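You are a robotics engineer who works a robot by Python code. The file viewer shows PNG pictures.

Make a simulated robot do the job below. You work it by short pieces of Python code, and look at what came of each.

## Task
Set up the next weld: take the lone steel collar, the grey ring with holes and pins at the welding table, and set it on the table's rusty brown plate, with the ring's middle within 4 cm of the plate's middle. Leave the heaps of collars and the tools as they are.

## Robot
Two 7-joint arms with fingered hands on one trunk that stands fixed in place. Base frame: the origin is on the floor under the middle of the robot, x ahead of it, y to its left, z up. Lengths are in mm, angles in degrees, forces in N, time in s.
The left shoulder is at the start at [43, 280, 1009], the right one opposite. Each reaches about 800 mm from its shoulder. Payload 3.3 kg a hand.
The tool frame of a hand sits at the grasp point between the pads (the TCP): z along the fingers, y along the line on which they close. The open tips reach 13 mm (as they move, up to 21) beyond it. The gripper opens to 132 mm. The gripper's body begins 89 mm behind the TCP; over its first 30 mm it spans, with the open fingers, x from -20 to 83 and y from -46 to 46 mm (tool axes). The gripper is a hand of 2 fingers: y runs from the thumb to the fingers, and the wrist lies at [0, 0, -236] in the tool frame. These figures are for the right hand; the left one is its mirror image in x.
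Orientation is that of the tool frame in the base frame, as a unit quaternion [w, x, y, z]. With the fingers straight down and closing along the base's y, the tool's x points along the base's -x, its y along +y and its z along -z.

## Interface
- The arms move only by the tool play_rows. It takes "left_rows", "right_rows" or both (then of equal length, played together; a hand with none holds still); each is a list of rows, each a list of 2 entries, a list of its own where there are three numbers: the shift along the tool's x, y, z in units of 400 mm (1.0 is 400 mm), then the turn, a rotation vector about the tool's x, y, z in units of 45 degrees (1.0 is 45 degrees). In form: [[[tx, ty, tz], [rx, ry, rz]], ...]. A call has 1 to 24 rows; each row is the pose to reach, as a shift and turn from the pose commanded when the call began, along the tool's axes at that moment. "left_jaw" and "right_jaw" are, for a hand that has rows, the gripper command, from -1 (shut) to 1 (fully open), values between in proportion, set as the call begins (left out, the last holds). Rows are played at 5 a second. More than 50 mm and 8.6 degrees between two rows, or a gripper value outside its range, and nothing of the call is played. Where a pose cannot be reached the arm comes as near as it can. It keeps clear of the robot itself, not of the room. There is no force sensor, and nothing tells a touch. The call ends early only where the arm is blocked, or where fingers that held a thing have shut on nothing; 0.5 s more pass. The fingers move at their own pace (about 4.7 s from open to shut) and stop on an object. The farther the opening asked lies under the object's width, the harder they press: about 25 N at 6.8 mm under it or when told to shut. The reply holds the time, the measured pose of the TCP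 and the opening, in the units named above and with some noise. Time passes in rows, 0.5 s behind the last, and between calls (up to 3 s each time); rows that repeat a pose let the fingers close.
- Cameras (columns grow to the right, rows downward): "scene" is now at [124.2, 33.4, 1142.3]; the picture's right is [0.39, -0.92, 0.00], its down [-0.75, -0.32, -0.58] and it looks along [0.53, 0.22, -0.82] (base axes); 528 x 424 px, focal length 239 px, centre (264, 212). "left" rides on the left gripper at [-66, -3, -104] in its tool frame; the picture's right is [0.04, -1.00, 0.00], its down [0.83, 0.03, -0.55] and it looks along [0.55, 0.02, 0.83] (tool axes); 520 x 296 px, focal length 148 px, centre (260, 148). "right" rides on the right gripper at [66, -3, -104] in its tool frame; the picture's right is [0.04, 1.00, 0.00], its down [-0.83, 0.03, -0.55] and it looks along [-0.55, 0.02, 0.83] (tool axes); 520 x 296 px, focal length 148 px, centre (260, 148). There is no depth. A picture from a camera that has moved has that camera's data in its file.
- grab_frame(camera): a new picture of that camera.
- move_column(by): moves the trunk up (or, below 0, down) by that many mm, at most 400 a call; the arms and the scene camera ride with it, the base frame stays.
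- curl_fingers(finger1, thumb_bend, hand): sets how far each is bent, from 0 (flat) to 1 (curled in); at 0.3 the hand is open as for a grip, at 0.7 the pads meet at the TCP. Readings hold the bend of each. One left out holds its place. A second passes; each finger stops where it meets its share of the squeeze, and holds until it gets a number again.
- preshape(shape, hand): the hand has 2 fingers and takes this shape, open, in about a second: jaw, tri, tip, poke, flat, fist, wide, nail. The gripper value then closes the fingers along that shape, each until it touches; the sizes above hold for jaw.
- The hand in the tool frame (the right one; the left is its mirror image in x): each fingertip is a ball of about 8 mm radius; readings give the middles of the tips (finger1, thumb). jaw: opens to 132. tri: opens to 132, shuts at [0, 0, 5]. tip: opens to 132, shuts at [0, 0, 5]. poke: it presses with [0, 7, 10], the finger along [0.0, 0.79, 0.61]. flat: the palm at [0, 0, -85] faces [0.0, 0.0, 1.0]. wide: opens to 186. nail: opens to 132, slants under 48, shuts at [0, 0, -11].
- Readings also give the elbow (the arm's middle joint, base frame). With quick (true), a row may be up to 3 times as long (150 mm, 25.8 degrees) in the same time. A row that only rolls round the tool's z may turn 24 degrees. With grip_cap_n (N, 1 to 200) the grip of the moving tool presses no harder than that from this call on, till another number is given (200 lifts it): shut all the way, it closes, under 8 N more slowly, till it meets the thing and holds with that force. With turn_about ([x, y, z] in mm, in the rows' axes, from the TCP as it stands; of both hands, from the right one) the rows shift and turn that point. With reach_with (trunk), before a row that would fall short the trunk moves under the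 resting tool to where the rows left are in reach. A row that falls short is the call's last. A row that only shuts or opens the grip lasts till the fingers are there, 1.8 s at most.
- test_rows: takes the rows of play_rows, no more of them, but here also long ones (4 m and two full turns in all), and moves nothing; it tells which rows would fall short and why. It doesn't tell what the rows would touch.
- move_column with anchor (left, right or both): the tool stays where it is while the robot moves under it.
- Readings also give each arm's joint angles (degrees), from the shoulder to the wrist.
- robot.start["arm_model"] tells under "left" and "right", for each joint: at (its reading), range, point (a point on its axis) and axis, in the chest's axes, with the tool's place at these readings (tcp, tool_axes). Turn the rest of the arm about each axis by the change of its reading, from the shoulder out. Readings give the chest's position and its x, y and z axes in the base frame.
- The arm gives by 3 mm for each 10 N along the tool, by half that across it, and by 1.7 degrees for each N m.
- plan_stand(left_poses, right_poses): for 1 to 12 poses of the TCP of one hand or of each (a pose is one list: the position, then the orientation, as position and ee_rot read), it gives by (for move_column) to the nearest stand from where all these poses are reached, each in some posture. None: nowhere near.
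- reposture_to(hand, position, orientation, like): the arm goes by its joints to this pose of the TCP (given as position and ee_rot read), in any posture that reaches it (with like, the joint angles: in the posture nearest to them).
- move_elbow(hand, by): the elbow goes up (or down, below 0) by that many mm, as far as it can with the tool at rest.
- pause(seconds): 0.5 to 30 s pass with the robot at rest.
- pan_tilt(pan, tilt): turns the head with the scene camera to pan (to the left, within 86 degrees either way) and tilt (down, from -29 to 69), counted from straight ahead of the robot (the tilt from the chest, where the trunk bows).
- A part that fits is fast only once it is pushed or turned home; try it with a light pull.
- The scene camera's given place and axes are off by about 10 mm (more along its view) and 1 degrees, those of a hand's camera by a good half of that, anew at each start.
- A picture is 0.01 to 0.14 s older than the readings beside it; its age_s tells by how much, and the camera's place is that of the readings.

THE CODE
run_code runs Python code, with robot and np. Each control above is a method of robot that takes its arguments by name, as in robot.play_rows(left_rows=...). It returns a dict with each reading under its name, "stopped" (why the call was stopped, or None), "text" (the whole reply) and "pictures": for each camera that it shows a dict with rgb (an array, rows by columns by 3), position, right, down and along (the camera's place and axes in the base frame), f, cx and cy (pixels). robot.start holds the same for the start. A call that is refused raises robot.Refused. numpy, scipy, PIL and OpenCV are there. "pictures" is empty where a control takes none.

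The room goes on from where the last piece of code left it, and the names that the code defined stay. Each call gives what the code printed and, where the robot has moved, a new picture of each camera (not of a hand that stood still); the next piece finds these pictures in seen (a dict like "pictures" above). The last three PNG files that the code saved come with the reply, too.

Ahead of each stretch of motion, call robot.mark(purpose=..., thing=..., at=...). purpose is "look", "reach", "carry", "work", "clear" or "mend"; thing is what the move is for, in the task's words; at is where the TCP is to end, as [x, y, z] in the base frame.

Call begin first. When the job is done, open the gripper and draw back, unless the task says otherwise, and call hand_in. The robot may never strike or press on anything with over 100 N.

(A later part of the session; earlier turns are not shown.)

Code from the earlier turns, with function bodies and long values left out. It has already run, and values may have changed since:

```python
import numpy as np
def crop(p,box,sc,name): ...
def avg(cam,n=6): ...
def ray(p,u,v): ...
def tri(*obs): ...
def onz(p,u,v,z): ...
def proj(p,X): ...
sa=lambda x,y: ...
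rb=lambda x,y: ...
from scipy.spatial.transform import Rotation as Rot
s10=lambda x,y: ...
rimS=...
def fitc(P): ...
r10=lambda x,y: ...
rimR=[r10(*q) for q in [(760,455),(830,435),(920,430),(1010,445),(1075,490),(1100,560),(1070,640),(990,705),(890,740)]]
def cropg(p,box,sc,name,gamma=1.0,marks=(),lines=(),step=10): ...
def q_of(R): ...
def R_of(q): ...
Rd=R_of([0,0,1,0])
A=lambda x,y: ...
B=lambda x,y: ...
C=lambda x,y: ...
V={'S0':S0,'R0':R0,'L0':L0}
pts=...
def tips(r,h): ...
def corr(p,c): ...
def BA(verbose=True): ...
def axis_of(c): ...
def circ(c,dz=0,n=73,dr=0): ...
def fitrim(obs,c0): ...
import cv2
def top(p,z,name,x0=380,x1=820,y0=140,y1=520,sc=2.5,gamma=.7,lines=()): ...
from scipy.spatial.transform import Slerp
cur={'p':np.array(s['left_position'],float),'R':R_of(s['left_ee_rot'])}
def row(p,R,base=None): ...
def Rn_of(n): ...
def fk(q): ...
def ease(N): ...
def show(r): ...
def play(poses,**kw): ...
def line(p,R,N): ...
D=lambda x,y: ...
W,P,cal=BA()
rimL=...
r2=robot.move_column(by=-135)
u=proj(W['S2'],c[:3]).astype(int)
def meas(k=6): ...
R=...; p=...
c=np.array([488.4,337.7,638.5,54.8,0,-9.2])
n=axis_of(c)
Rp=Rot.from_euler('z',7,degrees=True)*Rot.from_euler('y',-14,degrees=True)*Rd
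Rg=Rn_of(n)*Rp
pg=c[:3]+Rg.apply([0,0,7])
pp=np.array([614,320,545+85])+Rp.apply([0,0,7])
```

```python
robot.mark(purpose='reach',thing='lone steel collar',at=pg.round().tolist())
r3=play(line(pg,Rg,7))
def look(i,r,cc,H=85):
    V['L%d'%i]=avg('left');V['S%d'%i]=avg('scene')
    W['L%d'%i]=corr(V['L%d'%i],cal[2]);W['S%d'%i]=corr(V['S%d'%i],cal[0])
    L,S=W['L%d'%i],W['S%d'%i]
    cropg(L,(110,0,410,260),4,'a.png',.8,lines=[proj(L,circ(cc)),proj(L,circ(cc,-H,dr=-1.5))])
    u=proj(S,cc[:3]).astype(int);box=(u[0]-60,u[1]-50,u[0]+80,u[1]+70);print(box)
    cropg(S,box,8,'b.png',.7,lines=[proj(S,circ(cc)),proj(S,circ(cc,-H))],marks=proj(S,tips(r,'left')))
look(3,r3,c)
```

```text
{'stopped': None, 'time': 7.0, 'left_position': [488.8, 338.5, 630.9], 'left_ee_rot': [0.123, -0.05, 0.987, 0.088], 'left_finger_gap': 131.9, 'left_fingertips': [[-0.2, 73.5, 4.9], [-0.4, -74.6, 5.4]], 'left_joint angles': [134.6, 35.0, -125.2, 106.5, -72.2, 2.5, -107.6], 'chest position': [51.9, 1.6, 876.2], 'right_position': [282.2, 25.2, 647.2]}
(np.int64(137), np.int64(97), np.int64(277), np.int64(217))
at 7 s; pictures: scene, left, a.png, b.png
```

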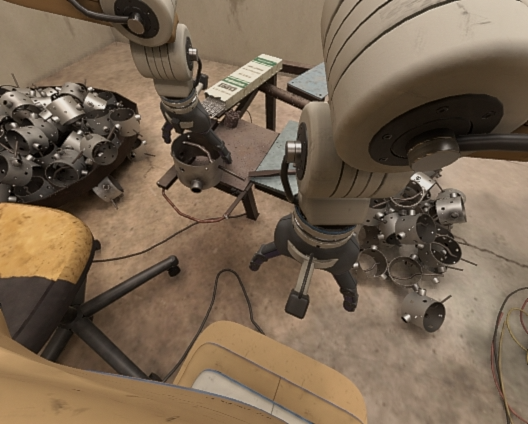

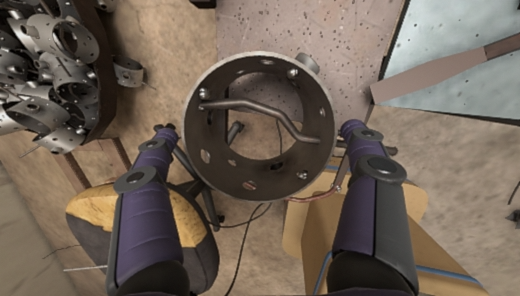

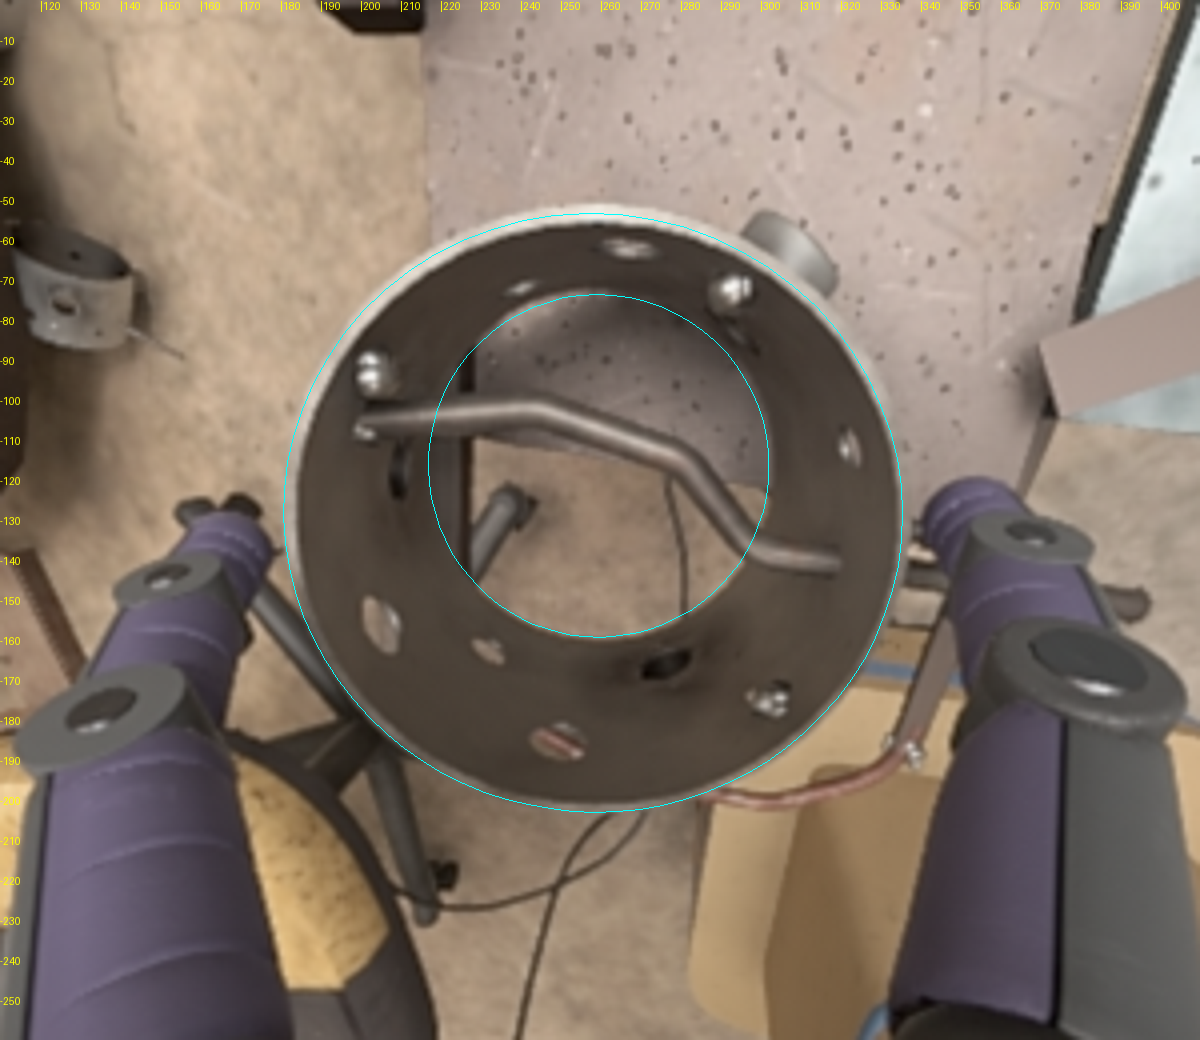

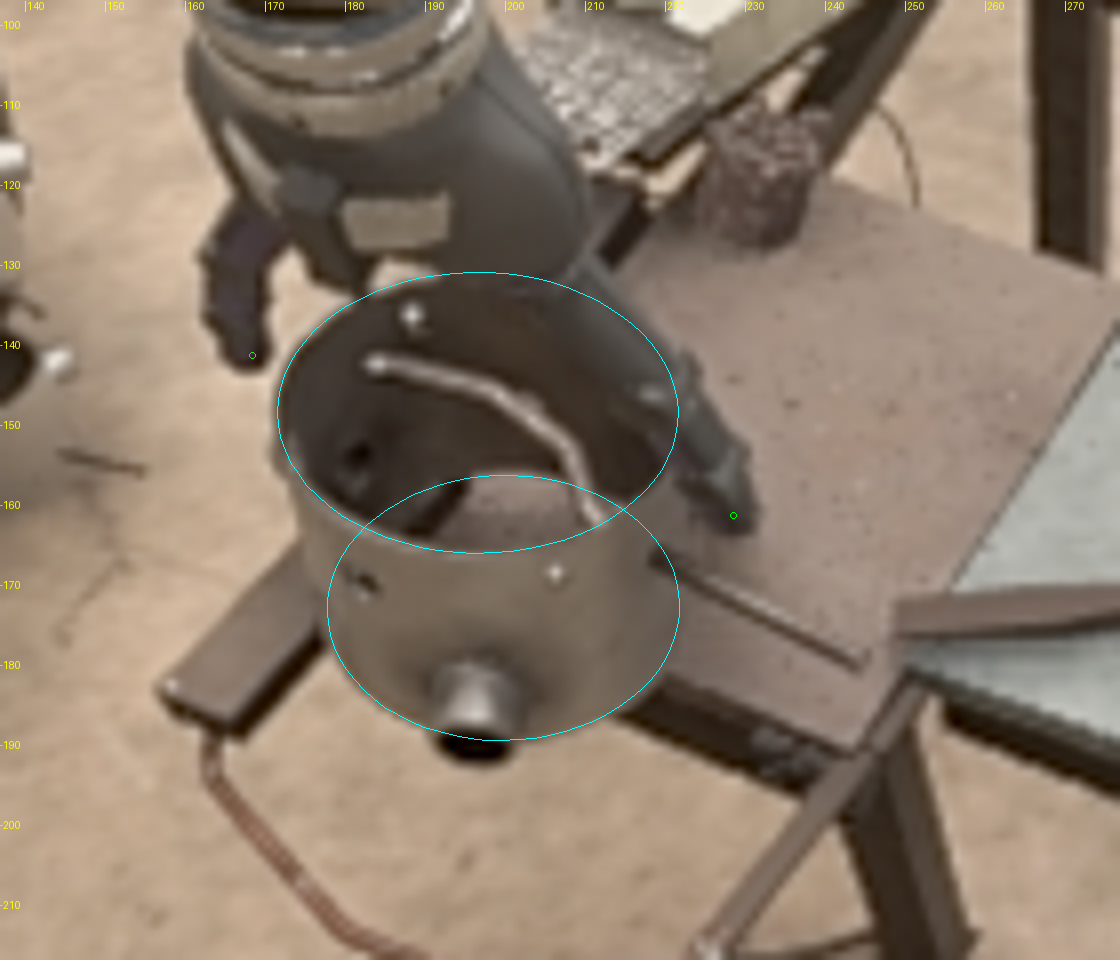

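```python
r4=play([(pg,Rg)],left_jaw=-1);print(r4['text'])
look(4,r4,c)
```

```text
{'stopped': None, 'time': 8.7, 'left_position': [488.8, 338.2, 631.3], 'left_ee_rot': [0.124, -0.049, 0.987, 0.087], 'left_finger_gap': 108.4, 'left_fingertips': [[-0.2, 60.6, 5.5], [0.1, -61.9, 4.9]], 'left_joint angles': [134.6, 35.1, -125.2, 106.6, -72.1, 2.5, -107.8], 'chest position': [51.9, 1.6, 876.1], 'right_position': [282.4, 24.0, 647.4]}
time: 8.7
left_position: [488.8, 338.2, 631.3]
left_ee_rot: [0.124, -0.049, 0.987, 0.087]
left_finger_gap: 108.4
left_shape: jaw
left_bend: [0.38, 0.37]
left_fingertips: [[-0.2, 60.6, 5.5], [0.1, -61.9, 4.9]]
left_joint angles: [134.6, 35.1, -125.2, 106.6, -72.1, 2.5, -107.8]
left_elbow: [290.2, 429.5, 988.8]
right_position: [282.4, 24.0, 647.4]
right_ee_rot: [-0.037, -0.001, 0.999, 0.0]
right_finger_gap: 131.6
right_shape: jaw
right_bend: [0.3, 0.3]
right_fingertips: [[-0.3, 74.0, 6.0], [0.2, -73.7, 4.8]]
right_joint angles: [121.4, -14.4, -87.0, 98.6, -83.8, 20.6, 114.7]
right_elbow: [331.1, -180.9, 960.1]
left joints allow a turn about the tool's z of: [70.0, -280.0]
trunk travel left (down, up): [-158.0, 603.0]
chest position: [51.9, 1.6, 876.1]
chest axes: [[0.9718, -0.0004, -0.2359], [0.0, 1.0, -0.0017], [0.2359, 0.0016, 0.9718]]
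head pan, tilt: [22.7, 54.6]
(np.int64(137), np.int64(97), np.int64(277), np.int64(217))
at 9 s; pictures: scene, left, a.png, b.png
```

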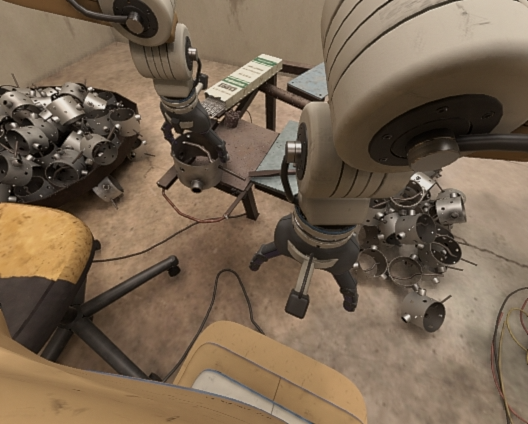

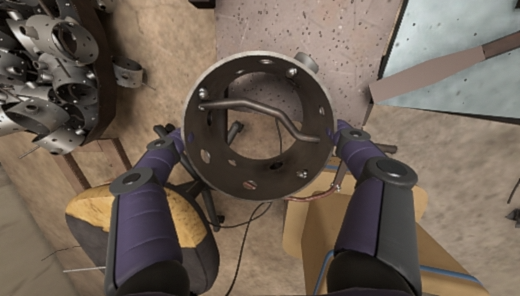

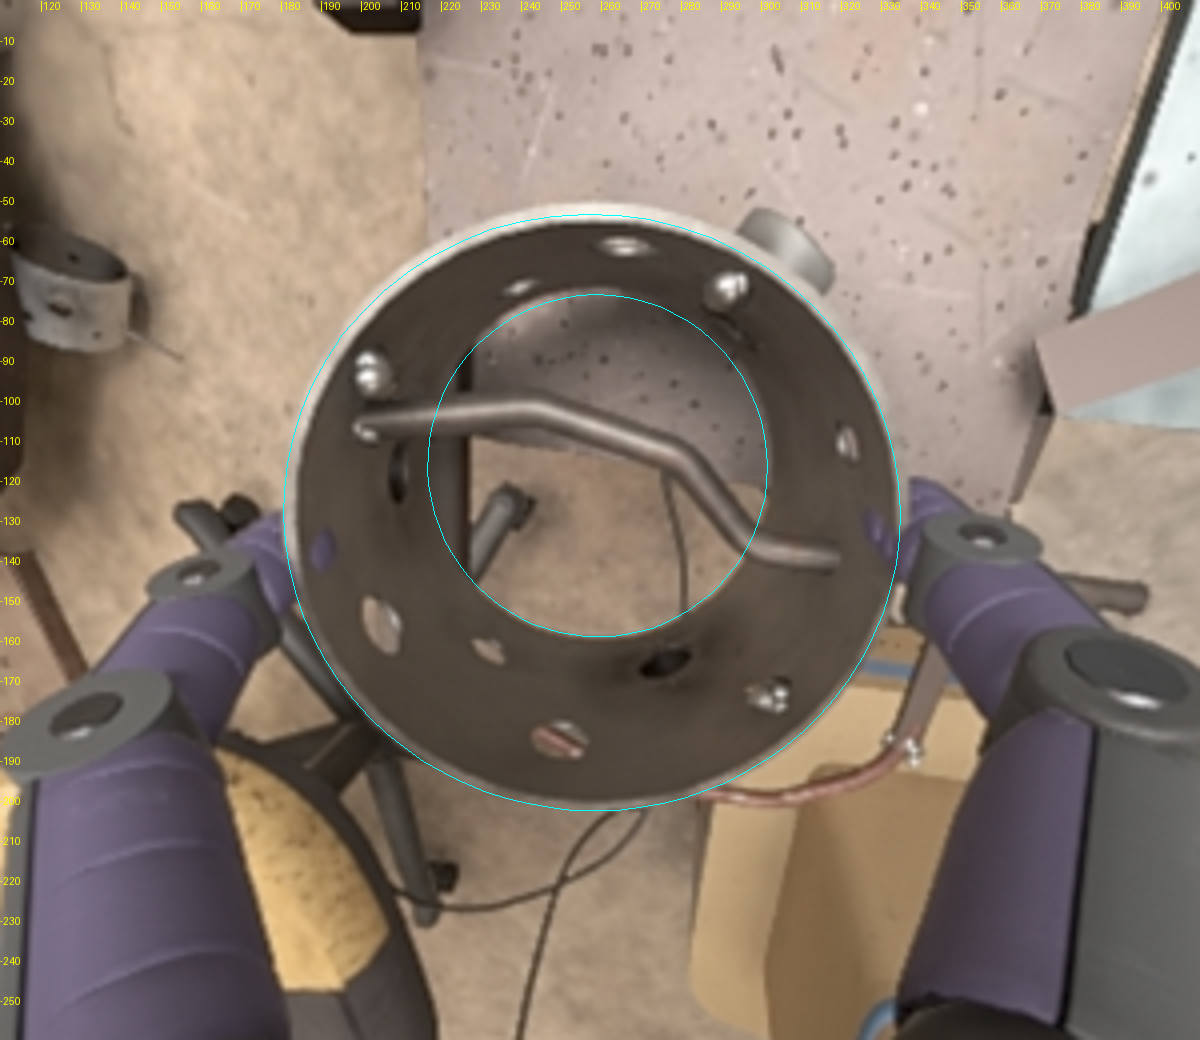

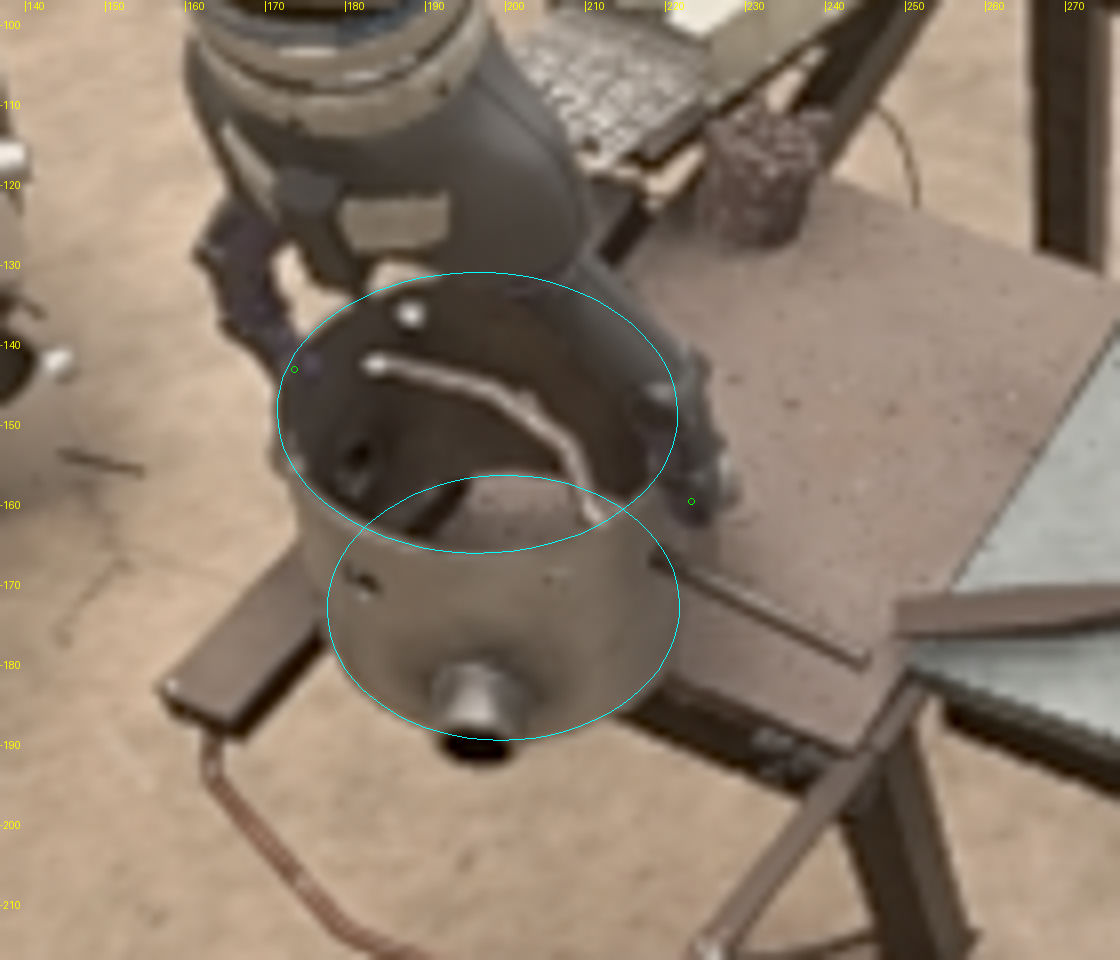

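```python
def inhand(r):
    R=R_of(r['left_ee_rot']);p=np.array(r['left_position'])+R.apply(rel_p);a=R.apply(rel_n)
    return np.array([*p,54.8,np.degrees(np.arctan(a[0]/a[2])),np.degrees(np.arctan(a[1]/a[2]))])
R4=R_of(r4['left_ee_rot']);rel_p=R4.inv().apply(c[:3]-r4['left_position']);rel_n=R4.inv().apply(n)
robot.mark(purpose='carry',thing='lone steel collar',at=pp.round().tolist())
sl=Slerp([0,1],Rot.concatenate([Rg,Rp]))
r5=play([(pg+np.array([8*t*t,-3*t,30*t]),sl(.4*t*t)) for t in ease(5)])
c5=inhand(r5);print(c5);look(5,r5,c5)
```

```text
{'stopped': None, 'time': 9.9, 'left_position': [498.7, 335.8, 660.7], 'left_ee_rot': [0.121, -0.055, 0.99, 0.053], 'left_finger_gap': 107.7, 'left_fingertips': [[-0.2, 60.6, 5.5], [0.1, -61.9, 4.9]], 'left_joint angles': [137.8, 37.0, -123.0, 103.4, -72.8, 8.2, -111.6], 'chest position': [52.3, 1.9, 876.1], 'right_position': [282.5, 24.1, 647.5]}
[ 4.98317430e+02  3.35799314e+02  6.67918285e+02  5.48000000e+01
  1.56992516e-01 -5.22163741e+00]
(np.int64(137), np.int64(84), np.int64(277), np.int64(204))
at 10 s; pictures: scene, left, a.png, b.png
```

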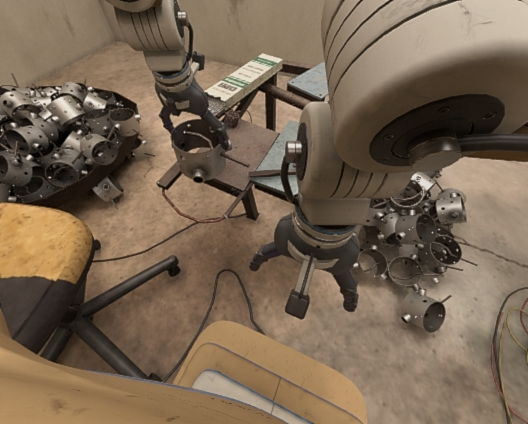

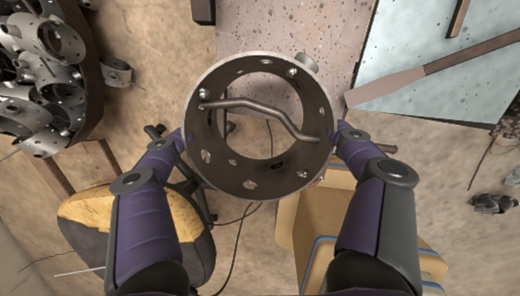

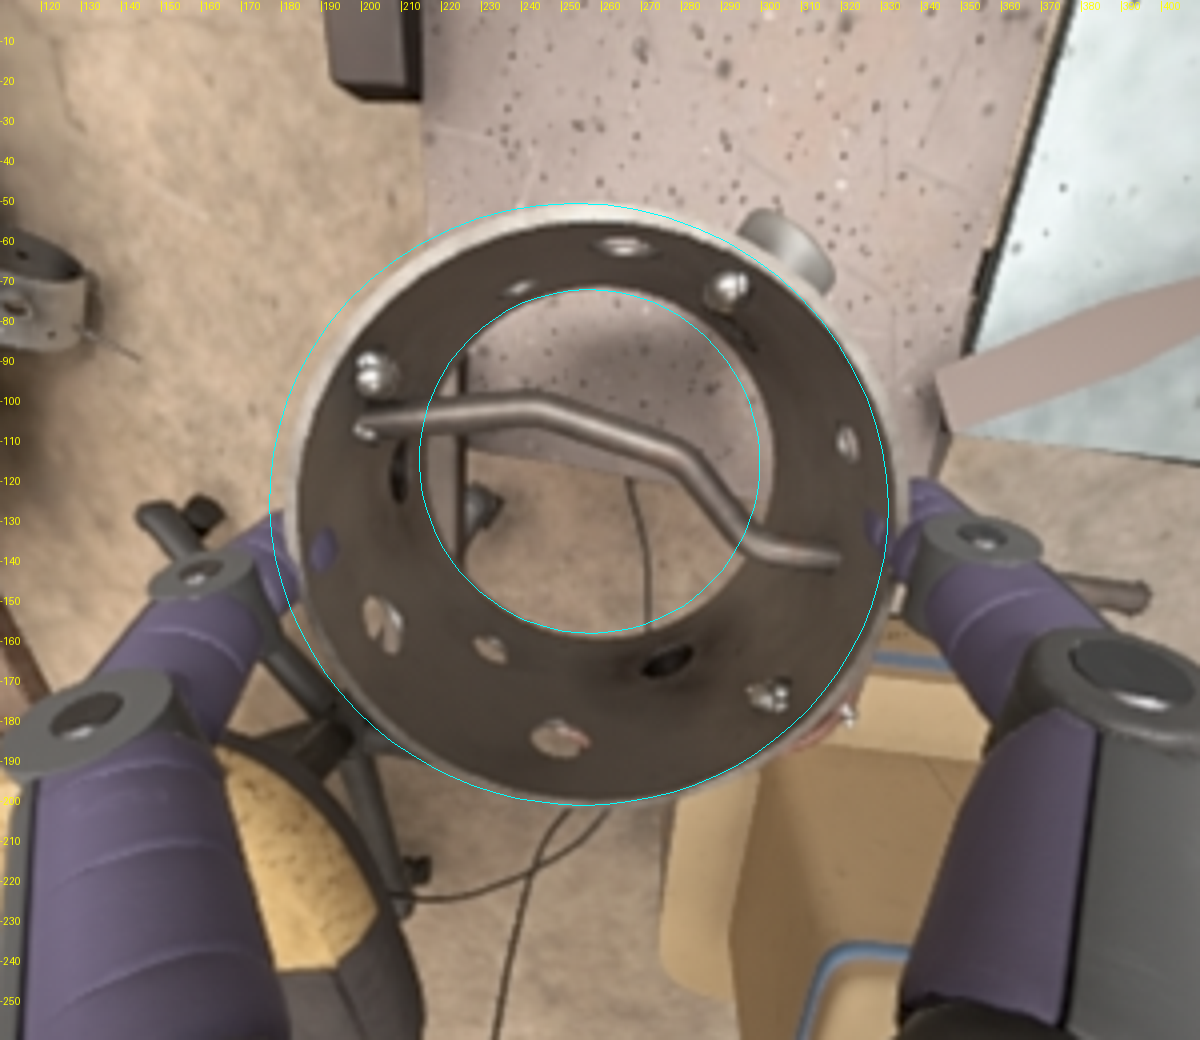

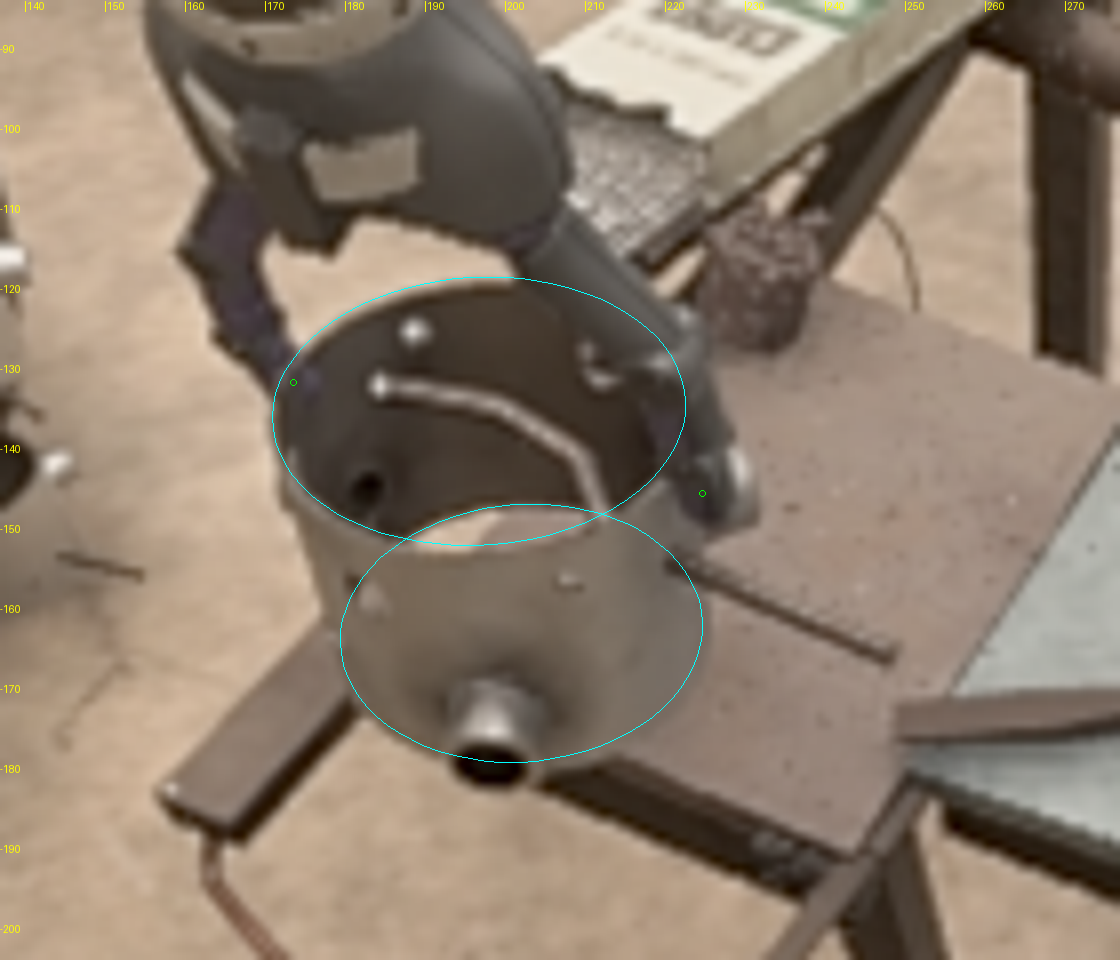

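```python
pp=np.array([614,320,629.6])-Rp.apply(rel_p);print(pp,Rp.apply(rel_n))
p0=cur['p'].copy();sl=Slerp([0,1],Rot.concatenate([cur['R'],Rp]))
h=list(ease(8))+[1,1,1,1]
dz0=p0[2]-pp[2]
zs=[dz0,dz0,dz0,dz0-1,dz0-3,dz0-7,25,18,11,5.5,2,0]
poses=[(np.array([*(p0[:2]+(pp[:2]-p0[:2])*t),pp[2]+z]),sl(t)) for t,z in zip(h,zs)]
t=robot.test_rows(left_rows=[row(*q) for q in poses])['text'];print(t)
if t.startswith('every'):
    r6=play(poses);c6=inhand(r6);print(c6.round(1));look(6,r6,c6)
```

```text
[614.43088274 319.34070174 622.41462138] [-3.97440243e-03  4.36857228e-04  9.99992007e-01]
every row is in reach
left fingertips at the last pose, as now bent (base frame): [[609.0, 379.0, 615.0], [624.0, 256.0, 616.0]]
{'stopped': None, 'time': 12.6, 'left_position': [615.9, 318.2, 623.1], 'left_ee_rot': [0.121, -0.061, 0.991, 0.009], 'left_finger_gap': 107.8, 'left_fingertips': [[-0.2, 60.6, 5.5], [0.1, -61.9, 4.9]], 'left_joint angles': [123.0, 20.0, -127.5, 58.4, -62.6, 20.9, -131.3], 'chest position': [52.3, 1.5, 876.2], 'right_position': [282.2, 24.0, 647.6]}
[ 6.155e+02  3.188e+02  6.303e+02  5.480e+01 -1.000e-01 -1.000e-01]
(np.int64(171), np.int64(71), np.int64(311), np.int64(191))
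at 13 s; pictures: scene, left, a.png, b.png
```

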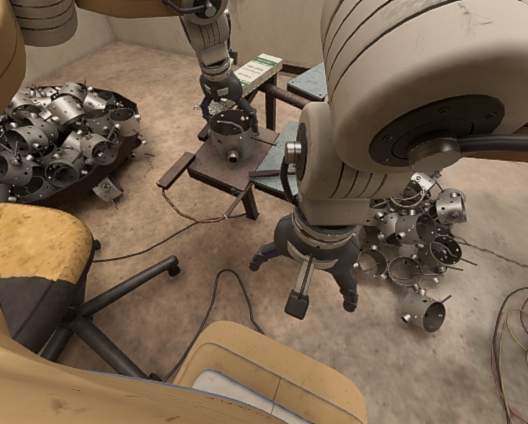

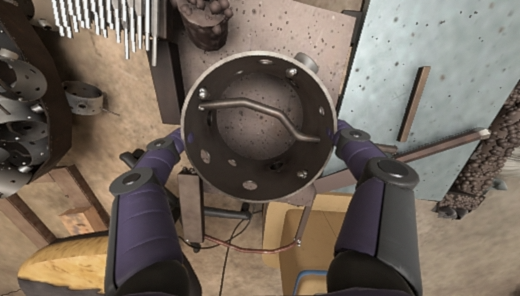

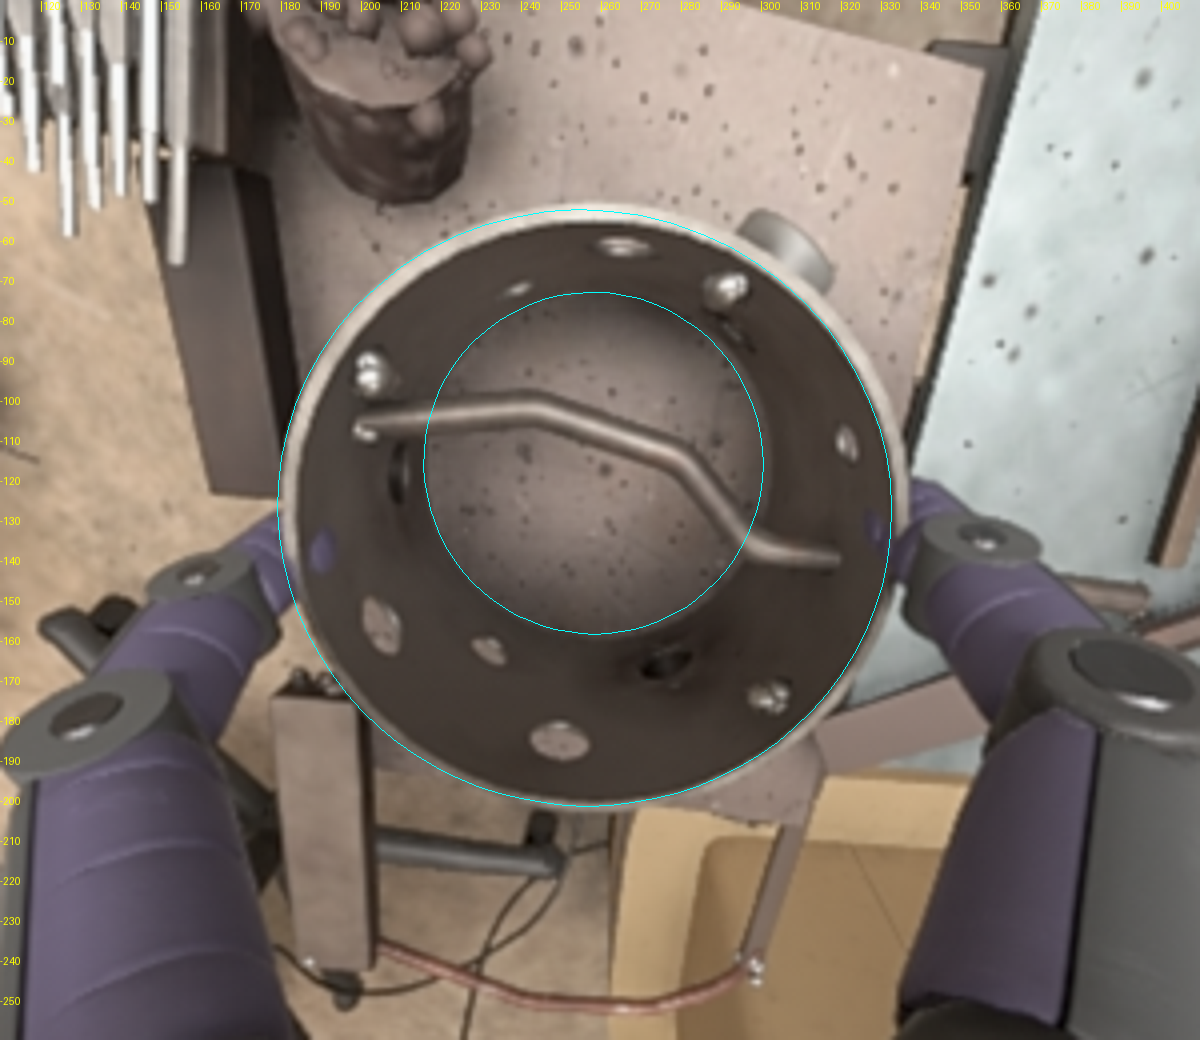

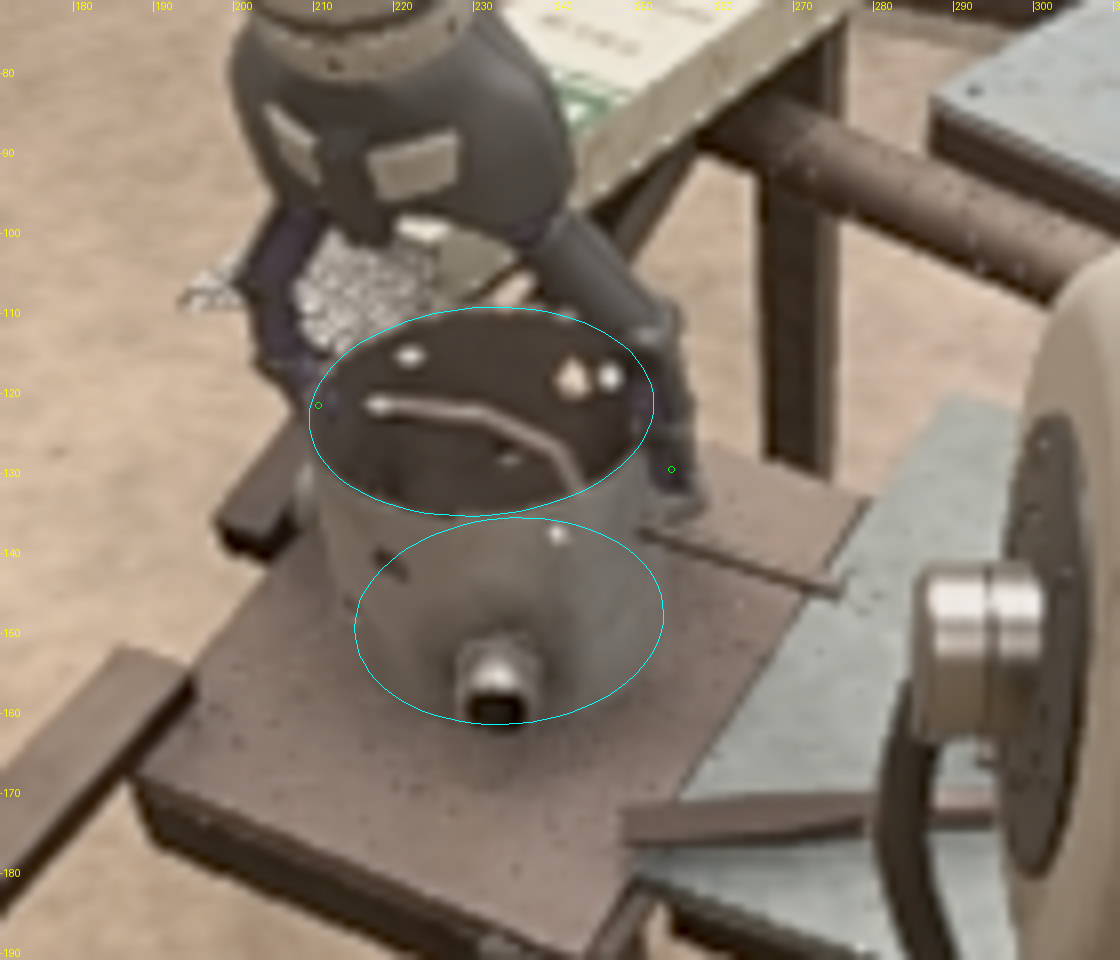

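```python
E=lambda k,x,y:(W[k],110+x/4,y/4)
print(tri(E('L6',605,470),E('L5',724,70),(W['L1'],*D(671,295)[1:])))
print(tri(E('L6',524,452),E('L5',642,47),(W['L1'],*D(606,292)[1:])))
def patch(p,z,x0,x1,y0,y1):
    X,Y=np.meshgrid(np.arange(x0,x1,.5),np.arange(y0,y1,.5),indexing='ij')
    U=proj(p,np.stack([X,Y,np.full_like(X,z)],-1)).astype('float32')-.5
    a=cv2.remap(np.asarray(p['rgb'],'float32').mean(2),U[...,0],U[...,1],cv2.INTER_CUBIC)
    a=cv2.GaussianBlur(a,(0,0),1.5)-cv2.GaussianBlur(a,(0,0),8);return (a-a.mean())/a.std()
for k in ('L2','L3','L4','L5'):
    zs_=np.arange(535,555,.5);sc=[(patch(W['L6'],z,575,603,300,340)*patch(W[k],z,575,603,300,340)).mean() for z in zs_]
    print(k,zs_[np.argmax(sc)],max(sc))
top(W['L6'],545,'a.png',gamma=.9,lines=[circ(c6)]);cropg(V['S6'],(200,100,280,180),12,'b.png',.7)
```

```text
(array([618.6, 316.8, 543.3]), [1.3, 0.9, 2.2])
(array([622.2, 342.4, 543.8]), [1.1, 1.1, 2.2])
L2 536.0 0.12079859
L3 540.5 0.27915335
L4 540.0 0.19354245
L5 542.5 0.3842328
at 13 s; pictures: a.png, b.png
```

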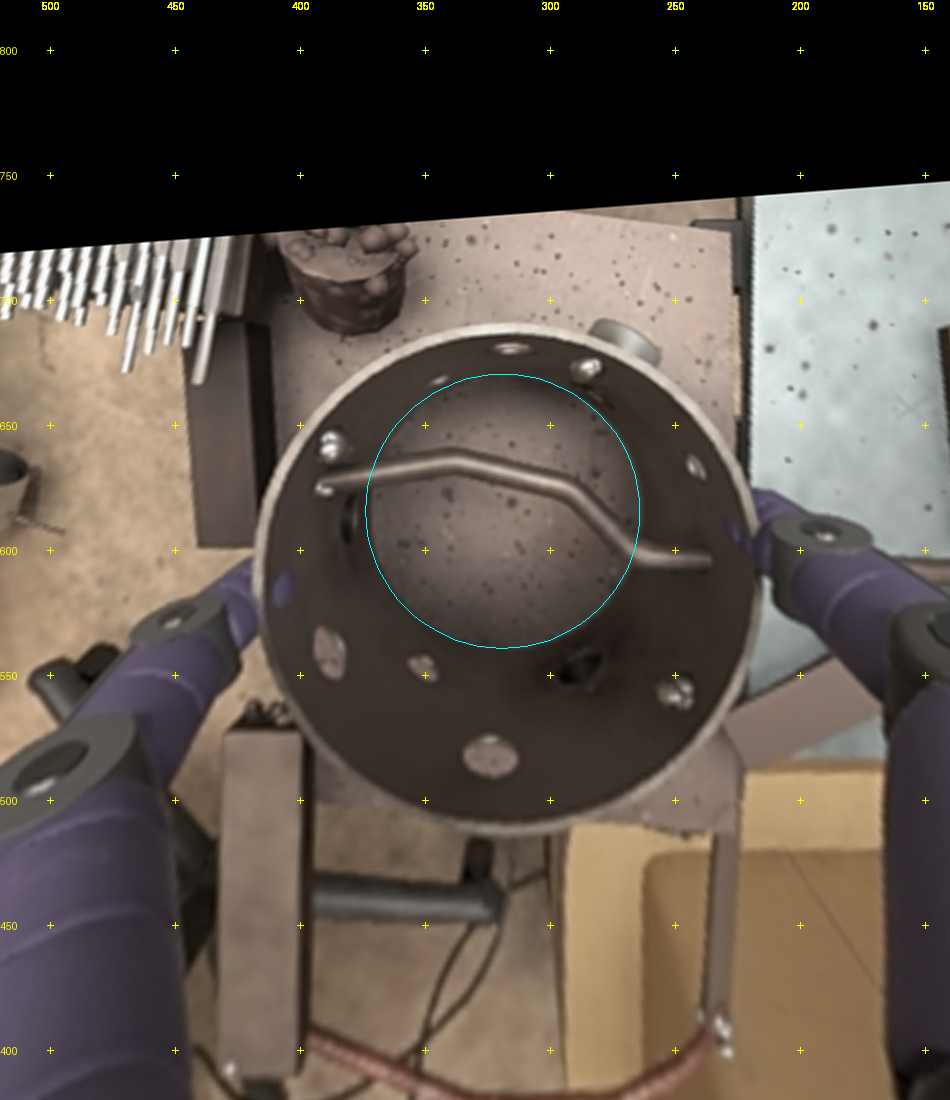

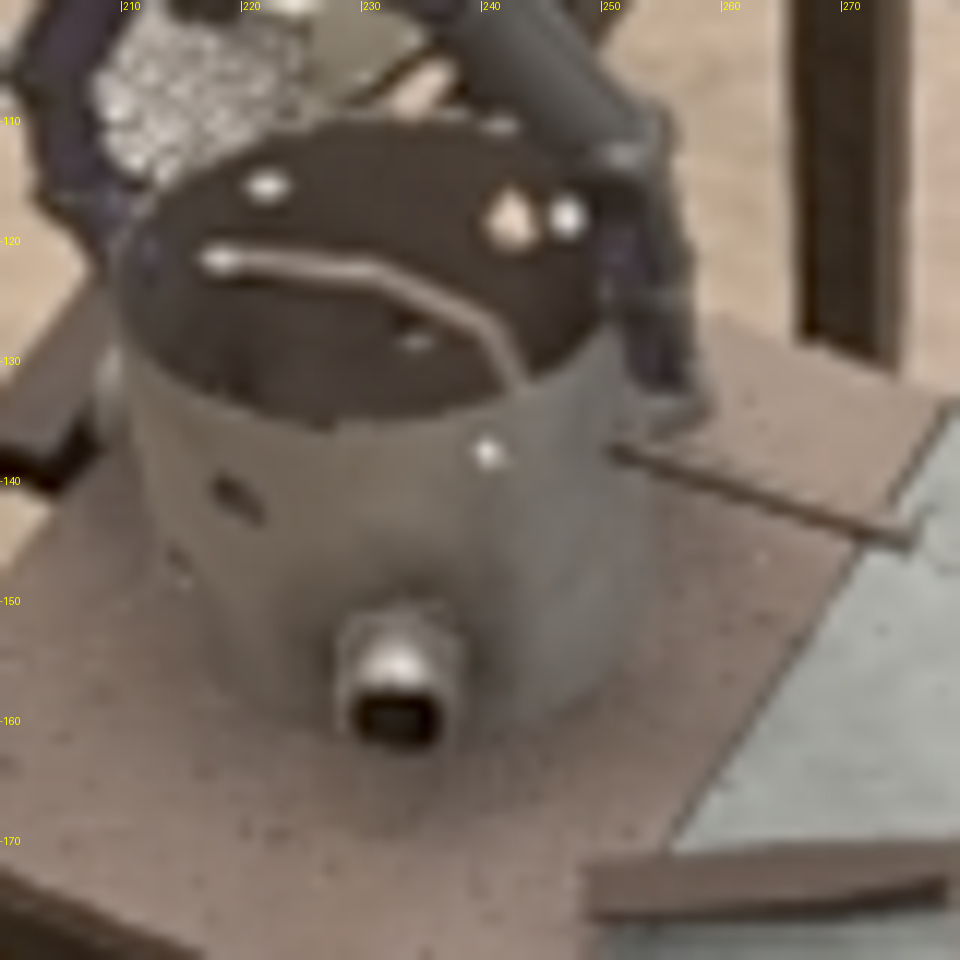

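```python
pe=pp+np.array([-70,0,130])
robot.mark(purpose='clear',thing='lone steel collar',at=pe.round().tolist())
r7=play([(pp,Rp)],left_jaw=1)
if r7['left_finger_gap']>126:
    r8=play([(pp+np.array([-70*(.35*t+.65*t*t),0,130*t]),Rp) for t in ease(7)])
    look(8,r8,c6)
    top(W['L8'],544,'c.png',gamma=.9,lines=[circ(c6)])
```

```text
{'stopped': None, 'time': 13.7, 'left_position': [615.7, 317.3, 621.5], 'left_ee_rot': [0.12, -0.061, 0.991, 0.008], 'left_finger_gap': 131.9, 'left_fingertips': [[0.0, 74.0, 4.6], [0.4, -74.2, 5.2]], 'left_joint angles': [122.8, 20.1, -127.4, 58.5, -62.5, 20.9, -131.2], 'chest position': [52.4, 1.4, 876.1], 'right_position': [282.4, 24.1, 647.4]}
{'stopped': None, 'time': 15.5, 'left_position': [544.9, 319.8, 751.5], 'left_ee_rot': [0.119, -0.061, 0.991, 0.006], 'left_finger_gap': 131.9, 'left_fingertips': [[0.0, 74.0, 4.6], [0.4, -74.2, 5.2]], 'left_joint angles': [144.9, 28.3, -124.5, 80.4, -75.1, 25.9, -125.1], 'chest position': [52.1, 1.5, 875.7], 'right_position': [282.4, 24.1, 647.4]}
(np.int64(171), np.int64(71), np.int64(311), np.int64(191))
at 16 s; pictures: scene, left, a.png, b.png, c.png
```

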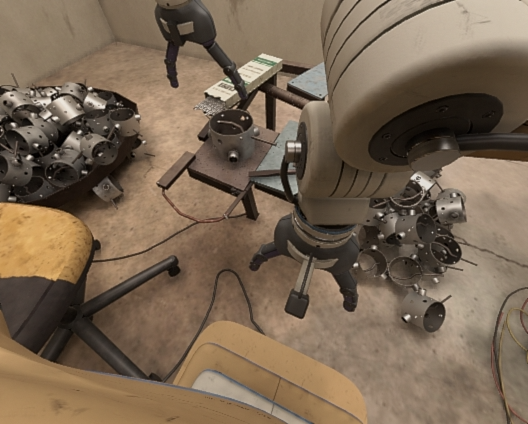

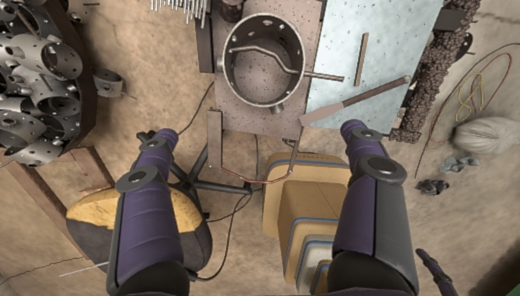

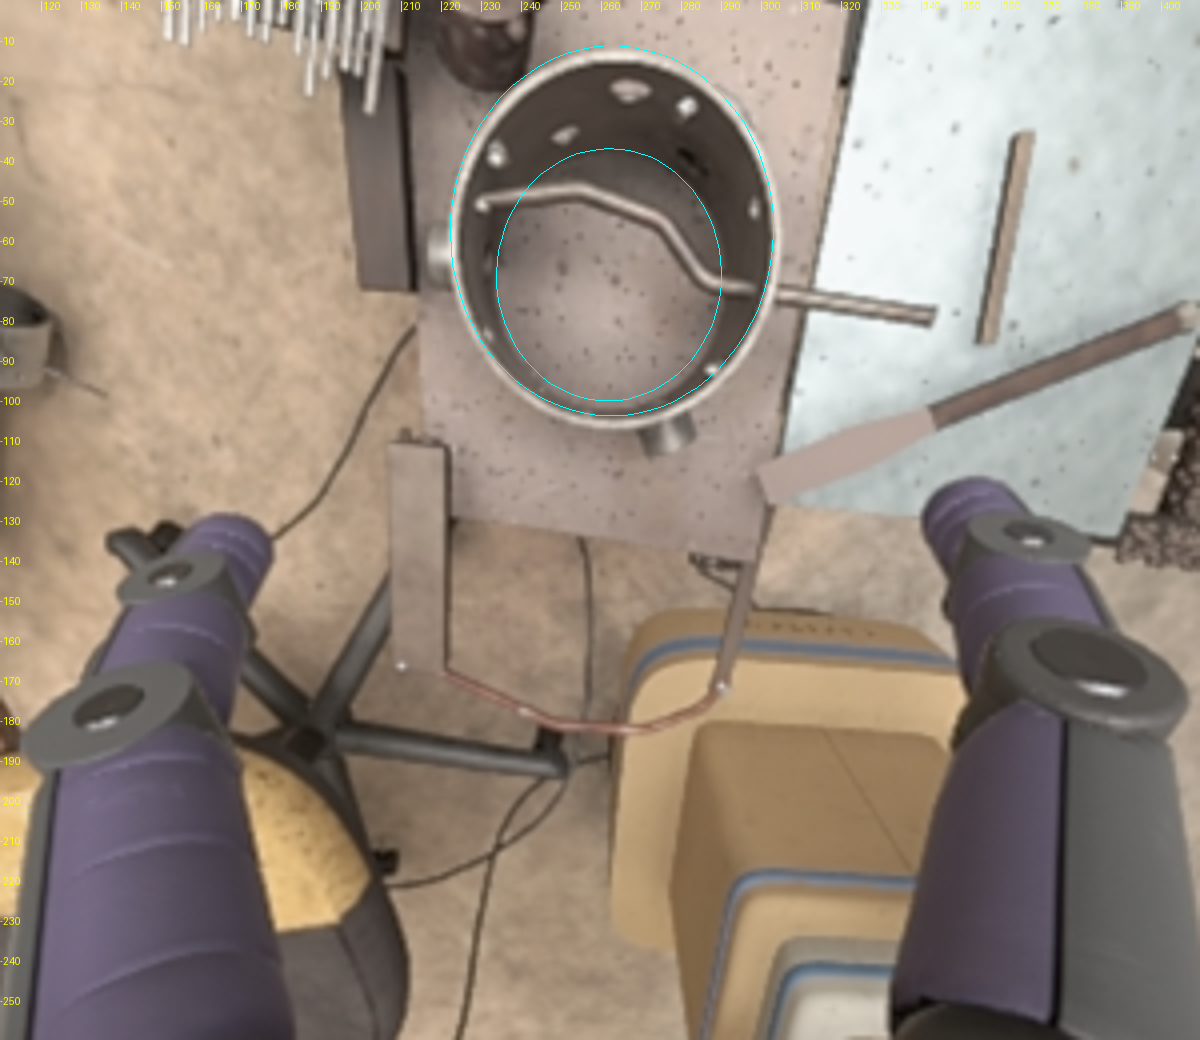

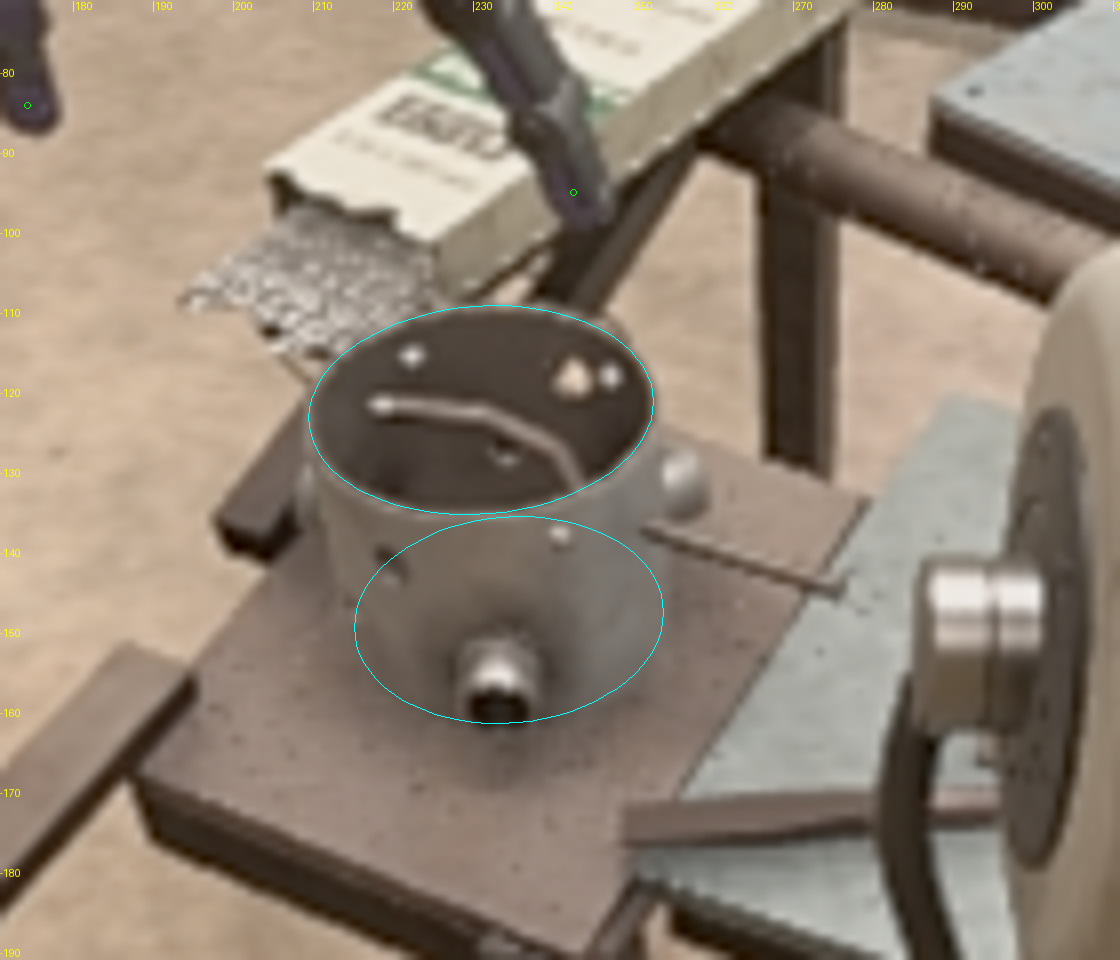

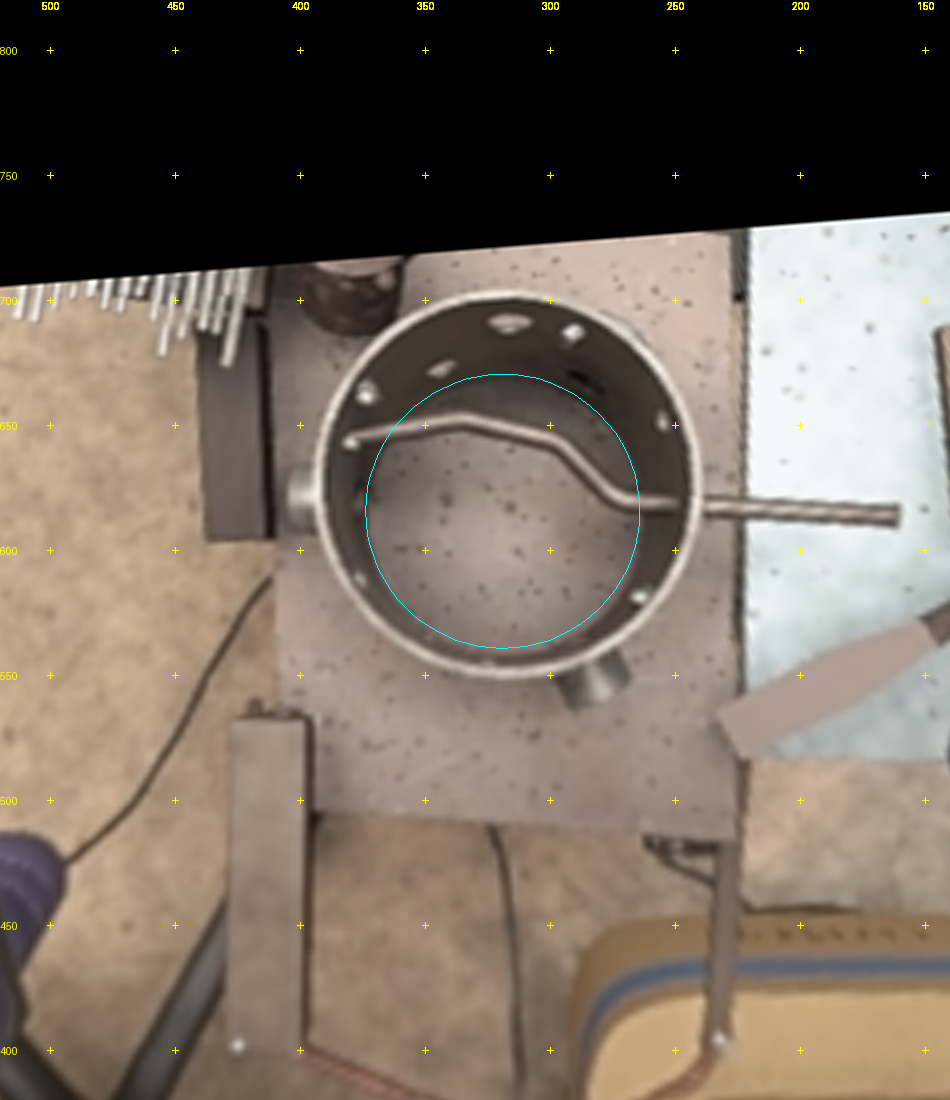

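Request:
hand_in()

```text
Handed in.
```

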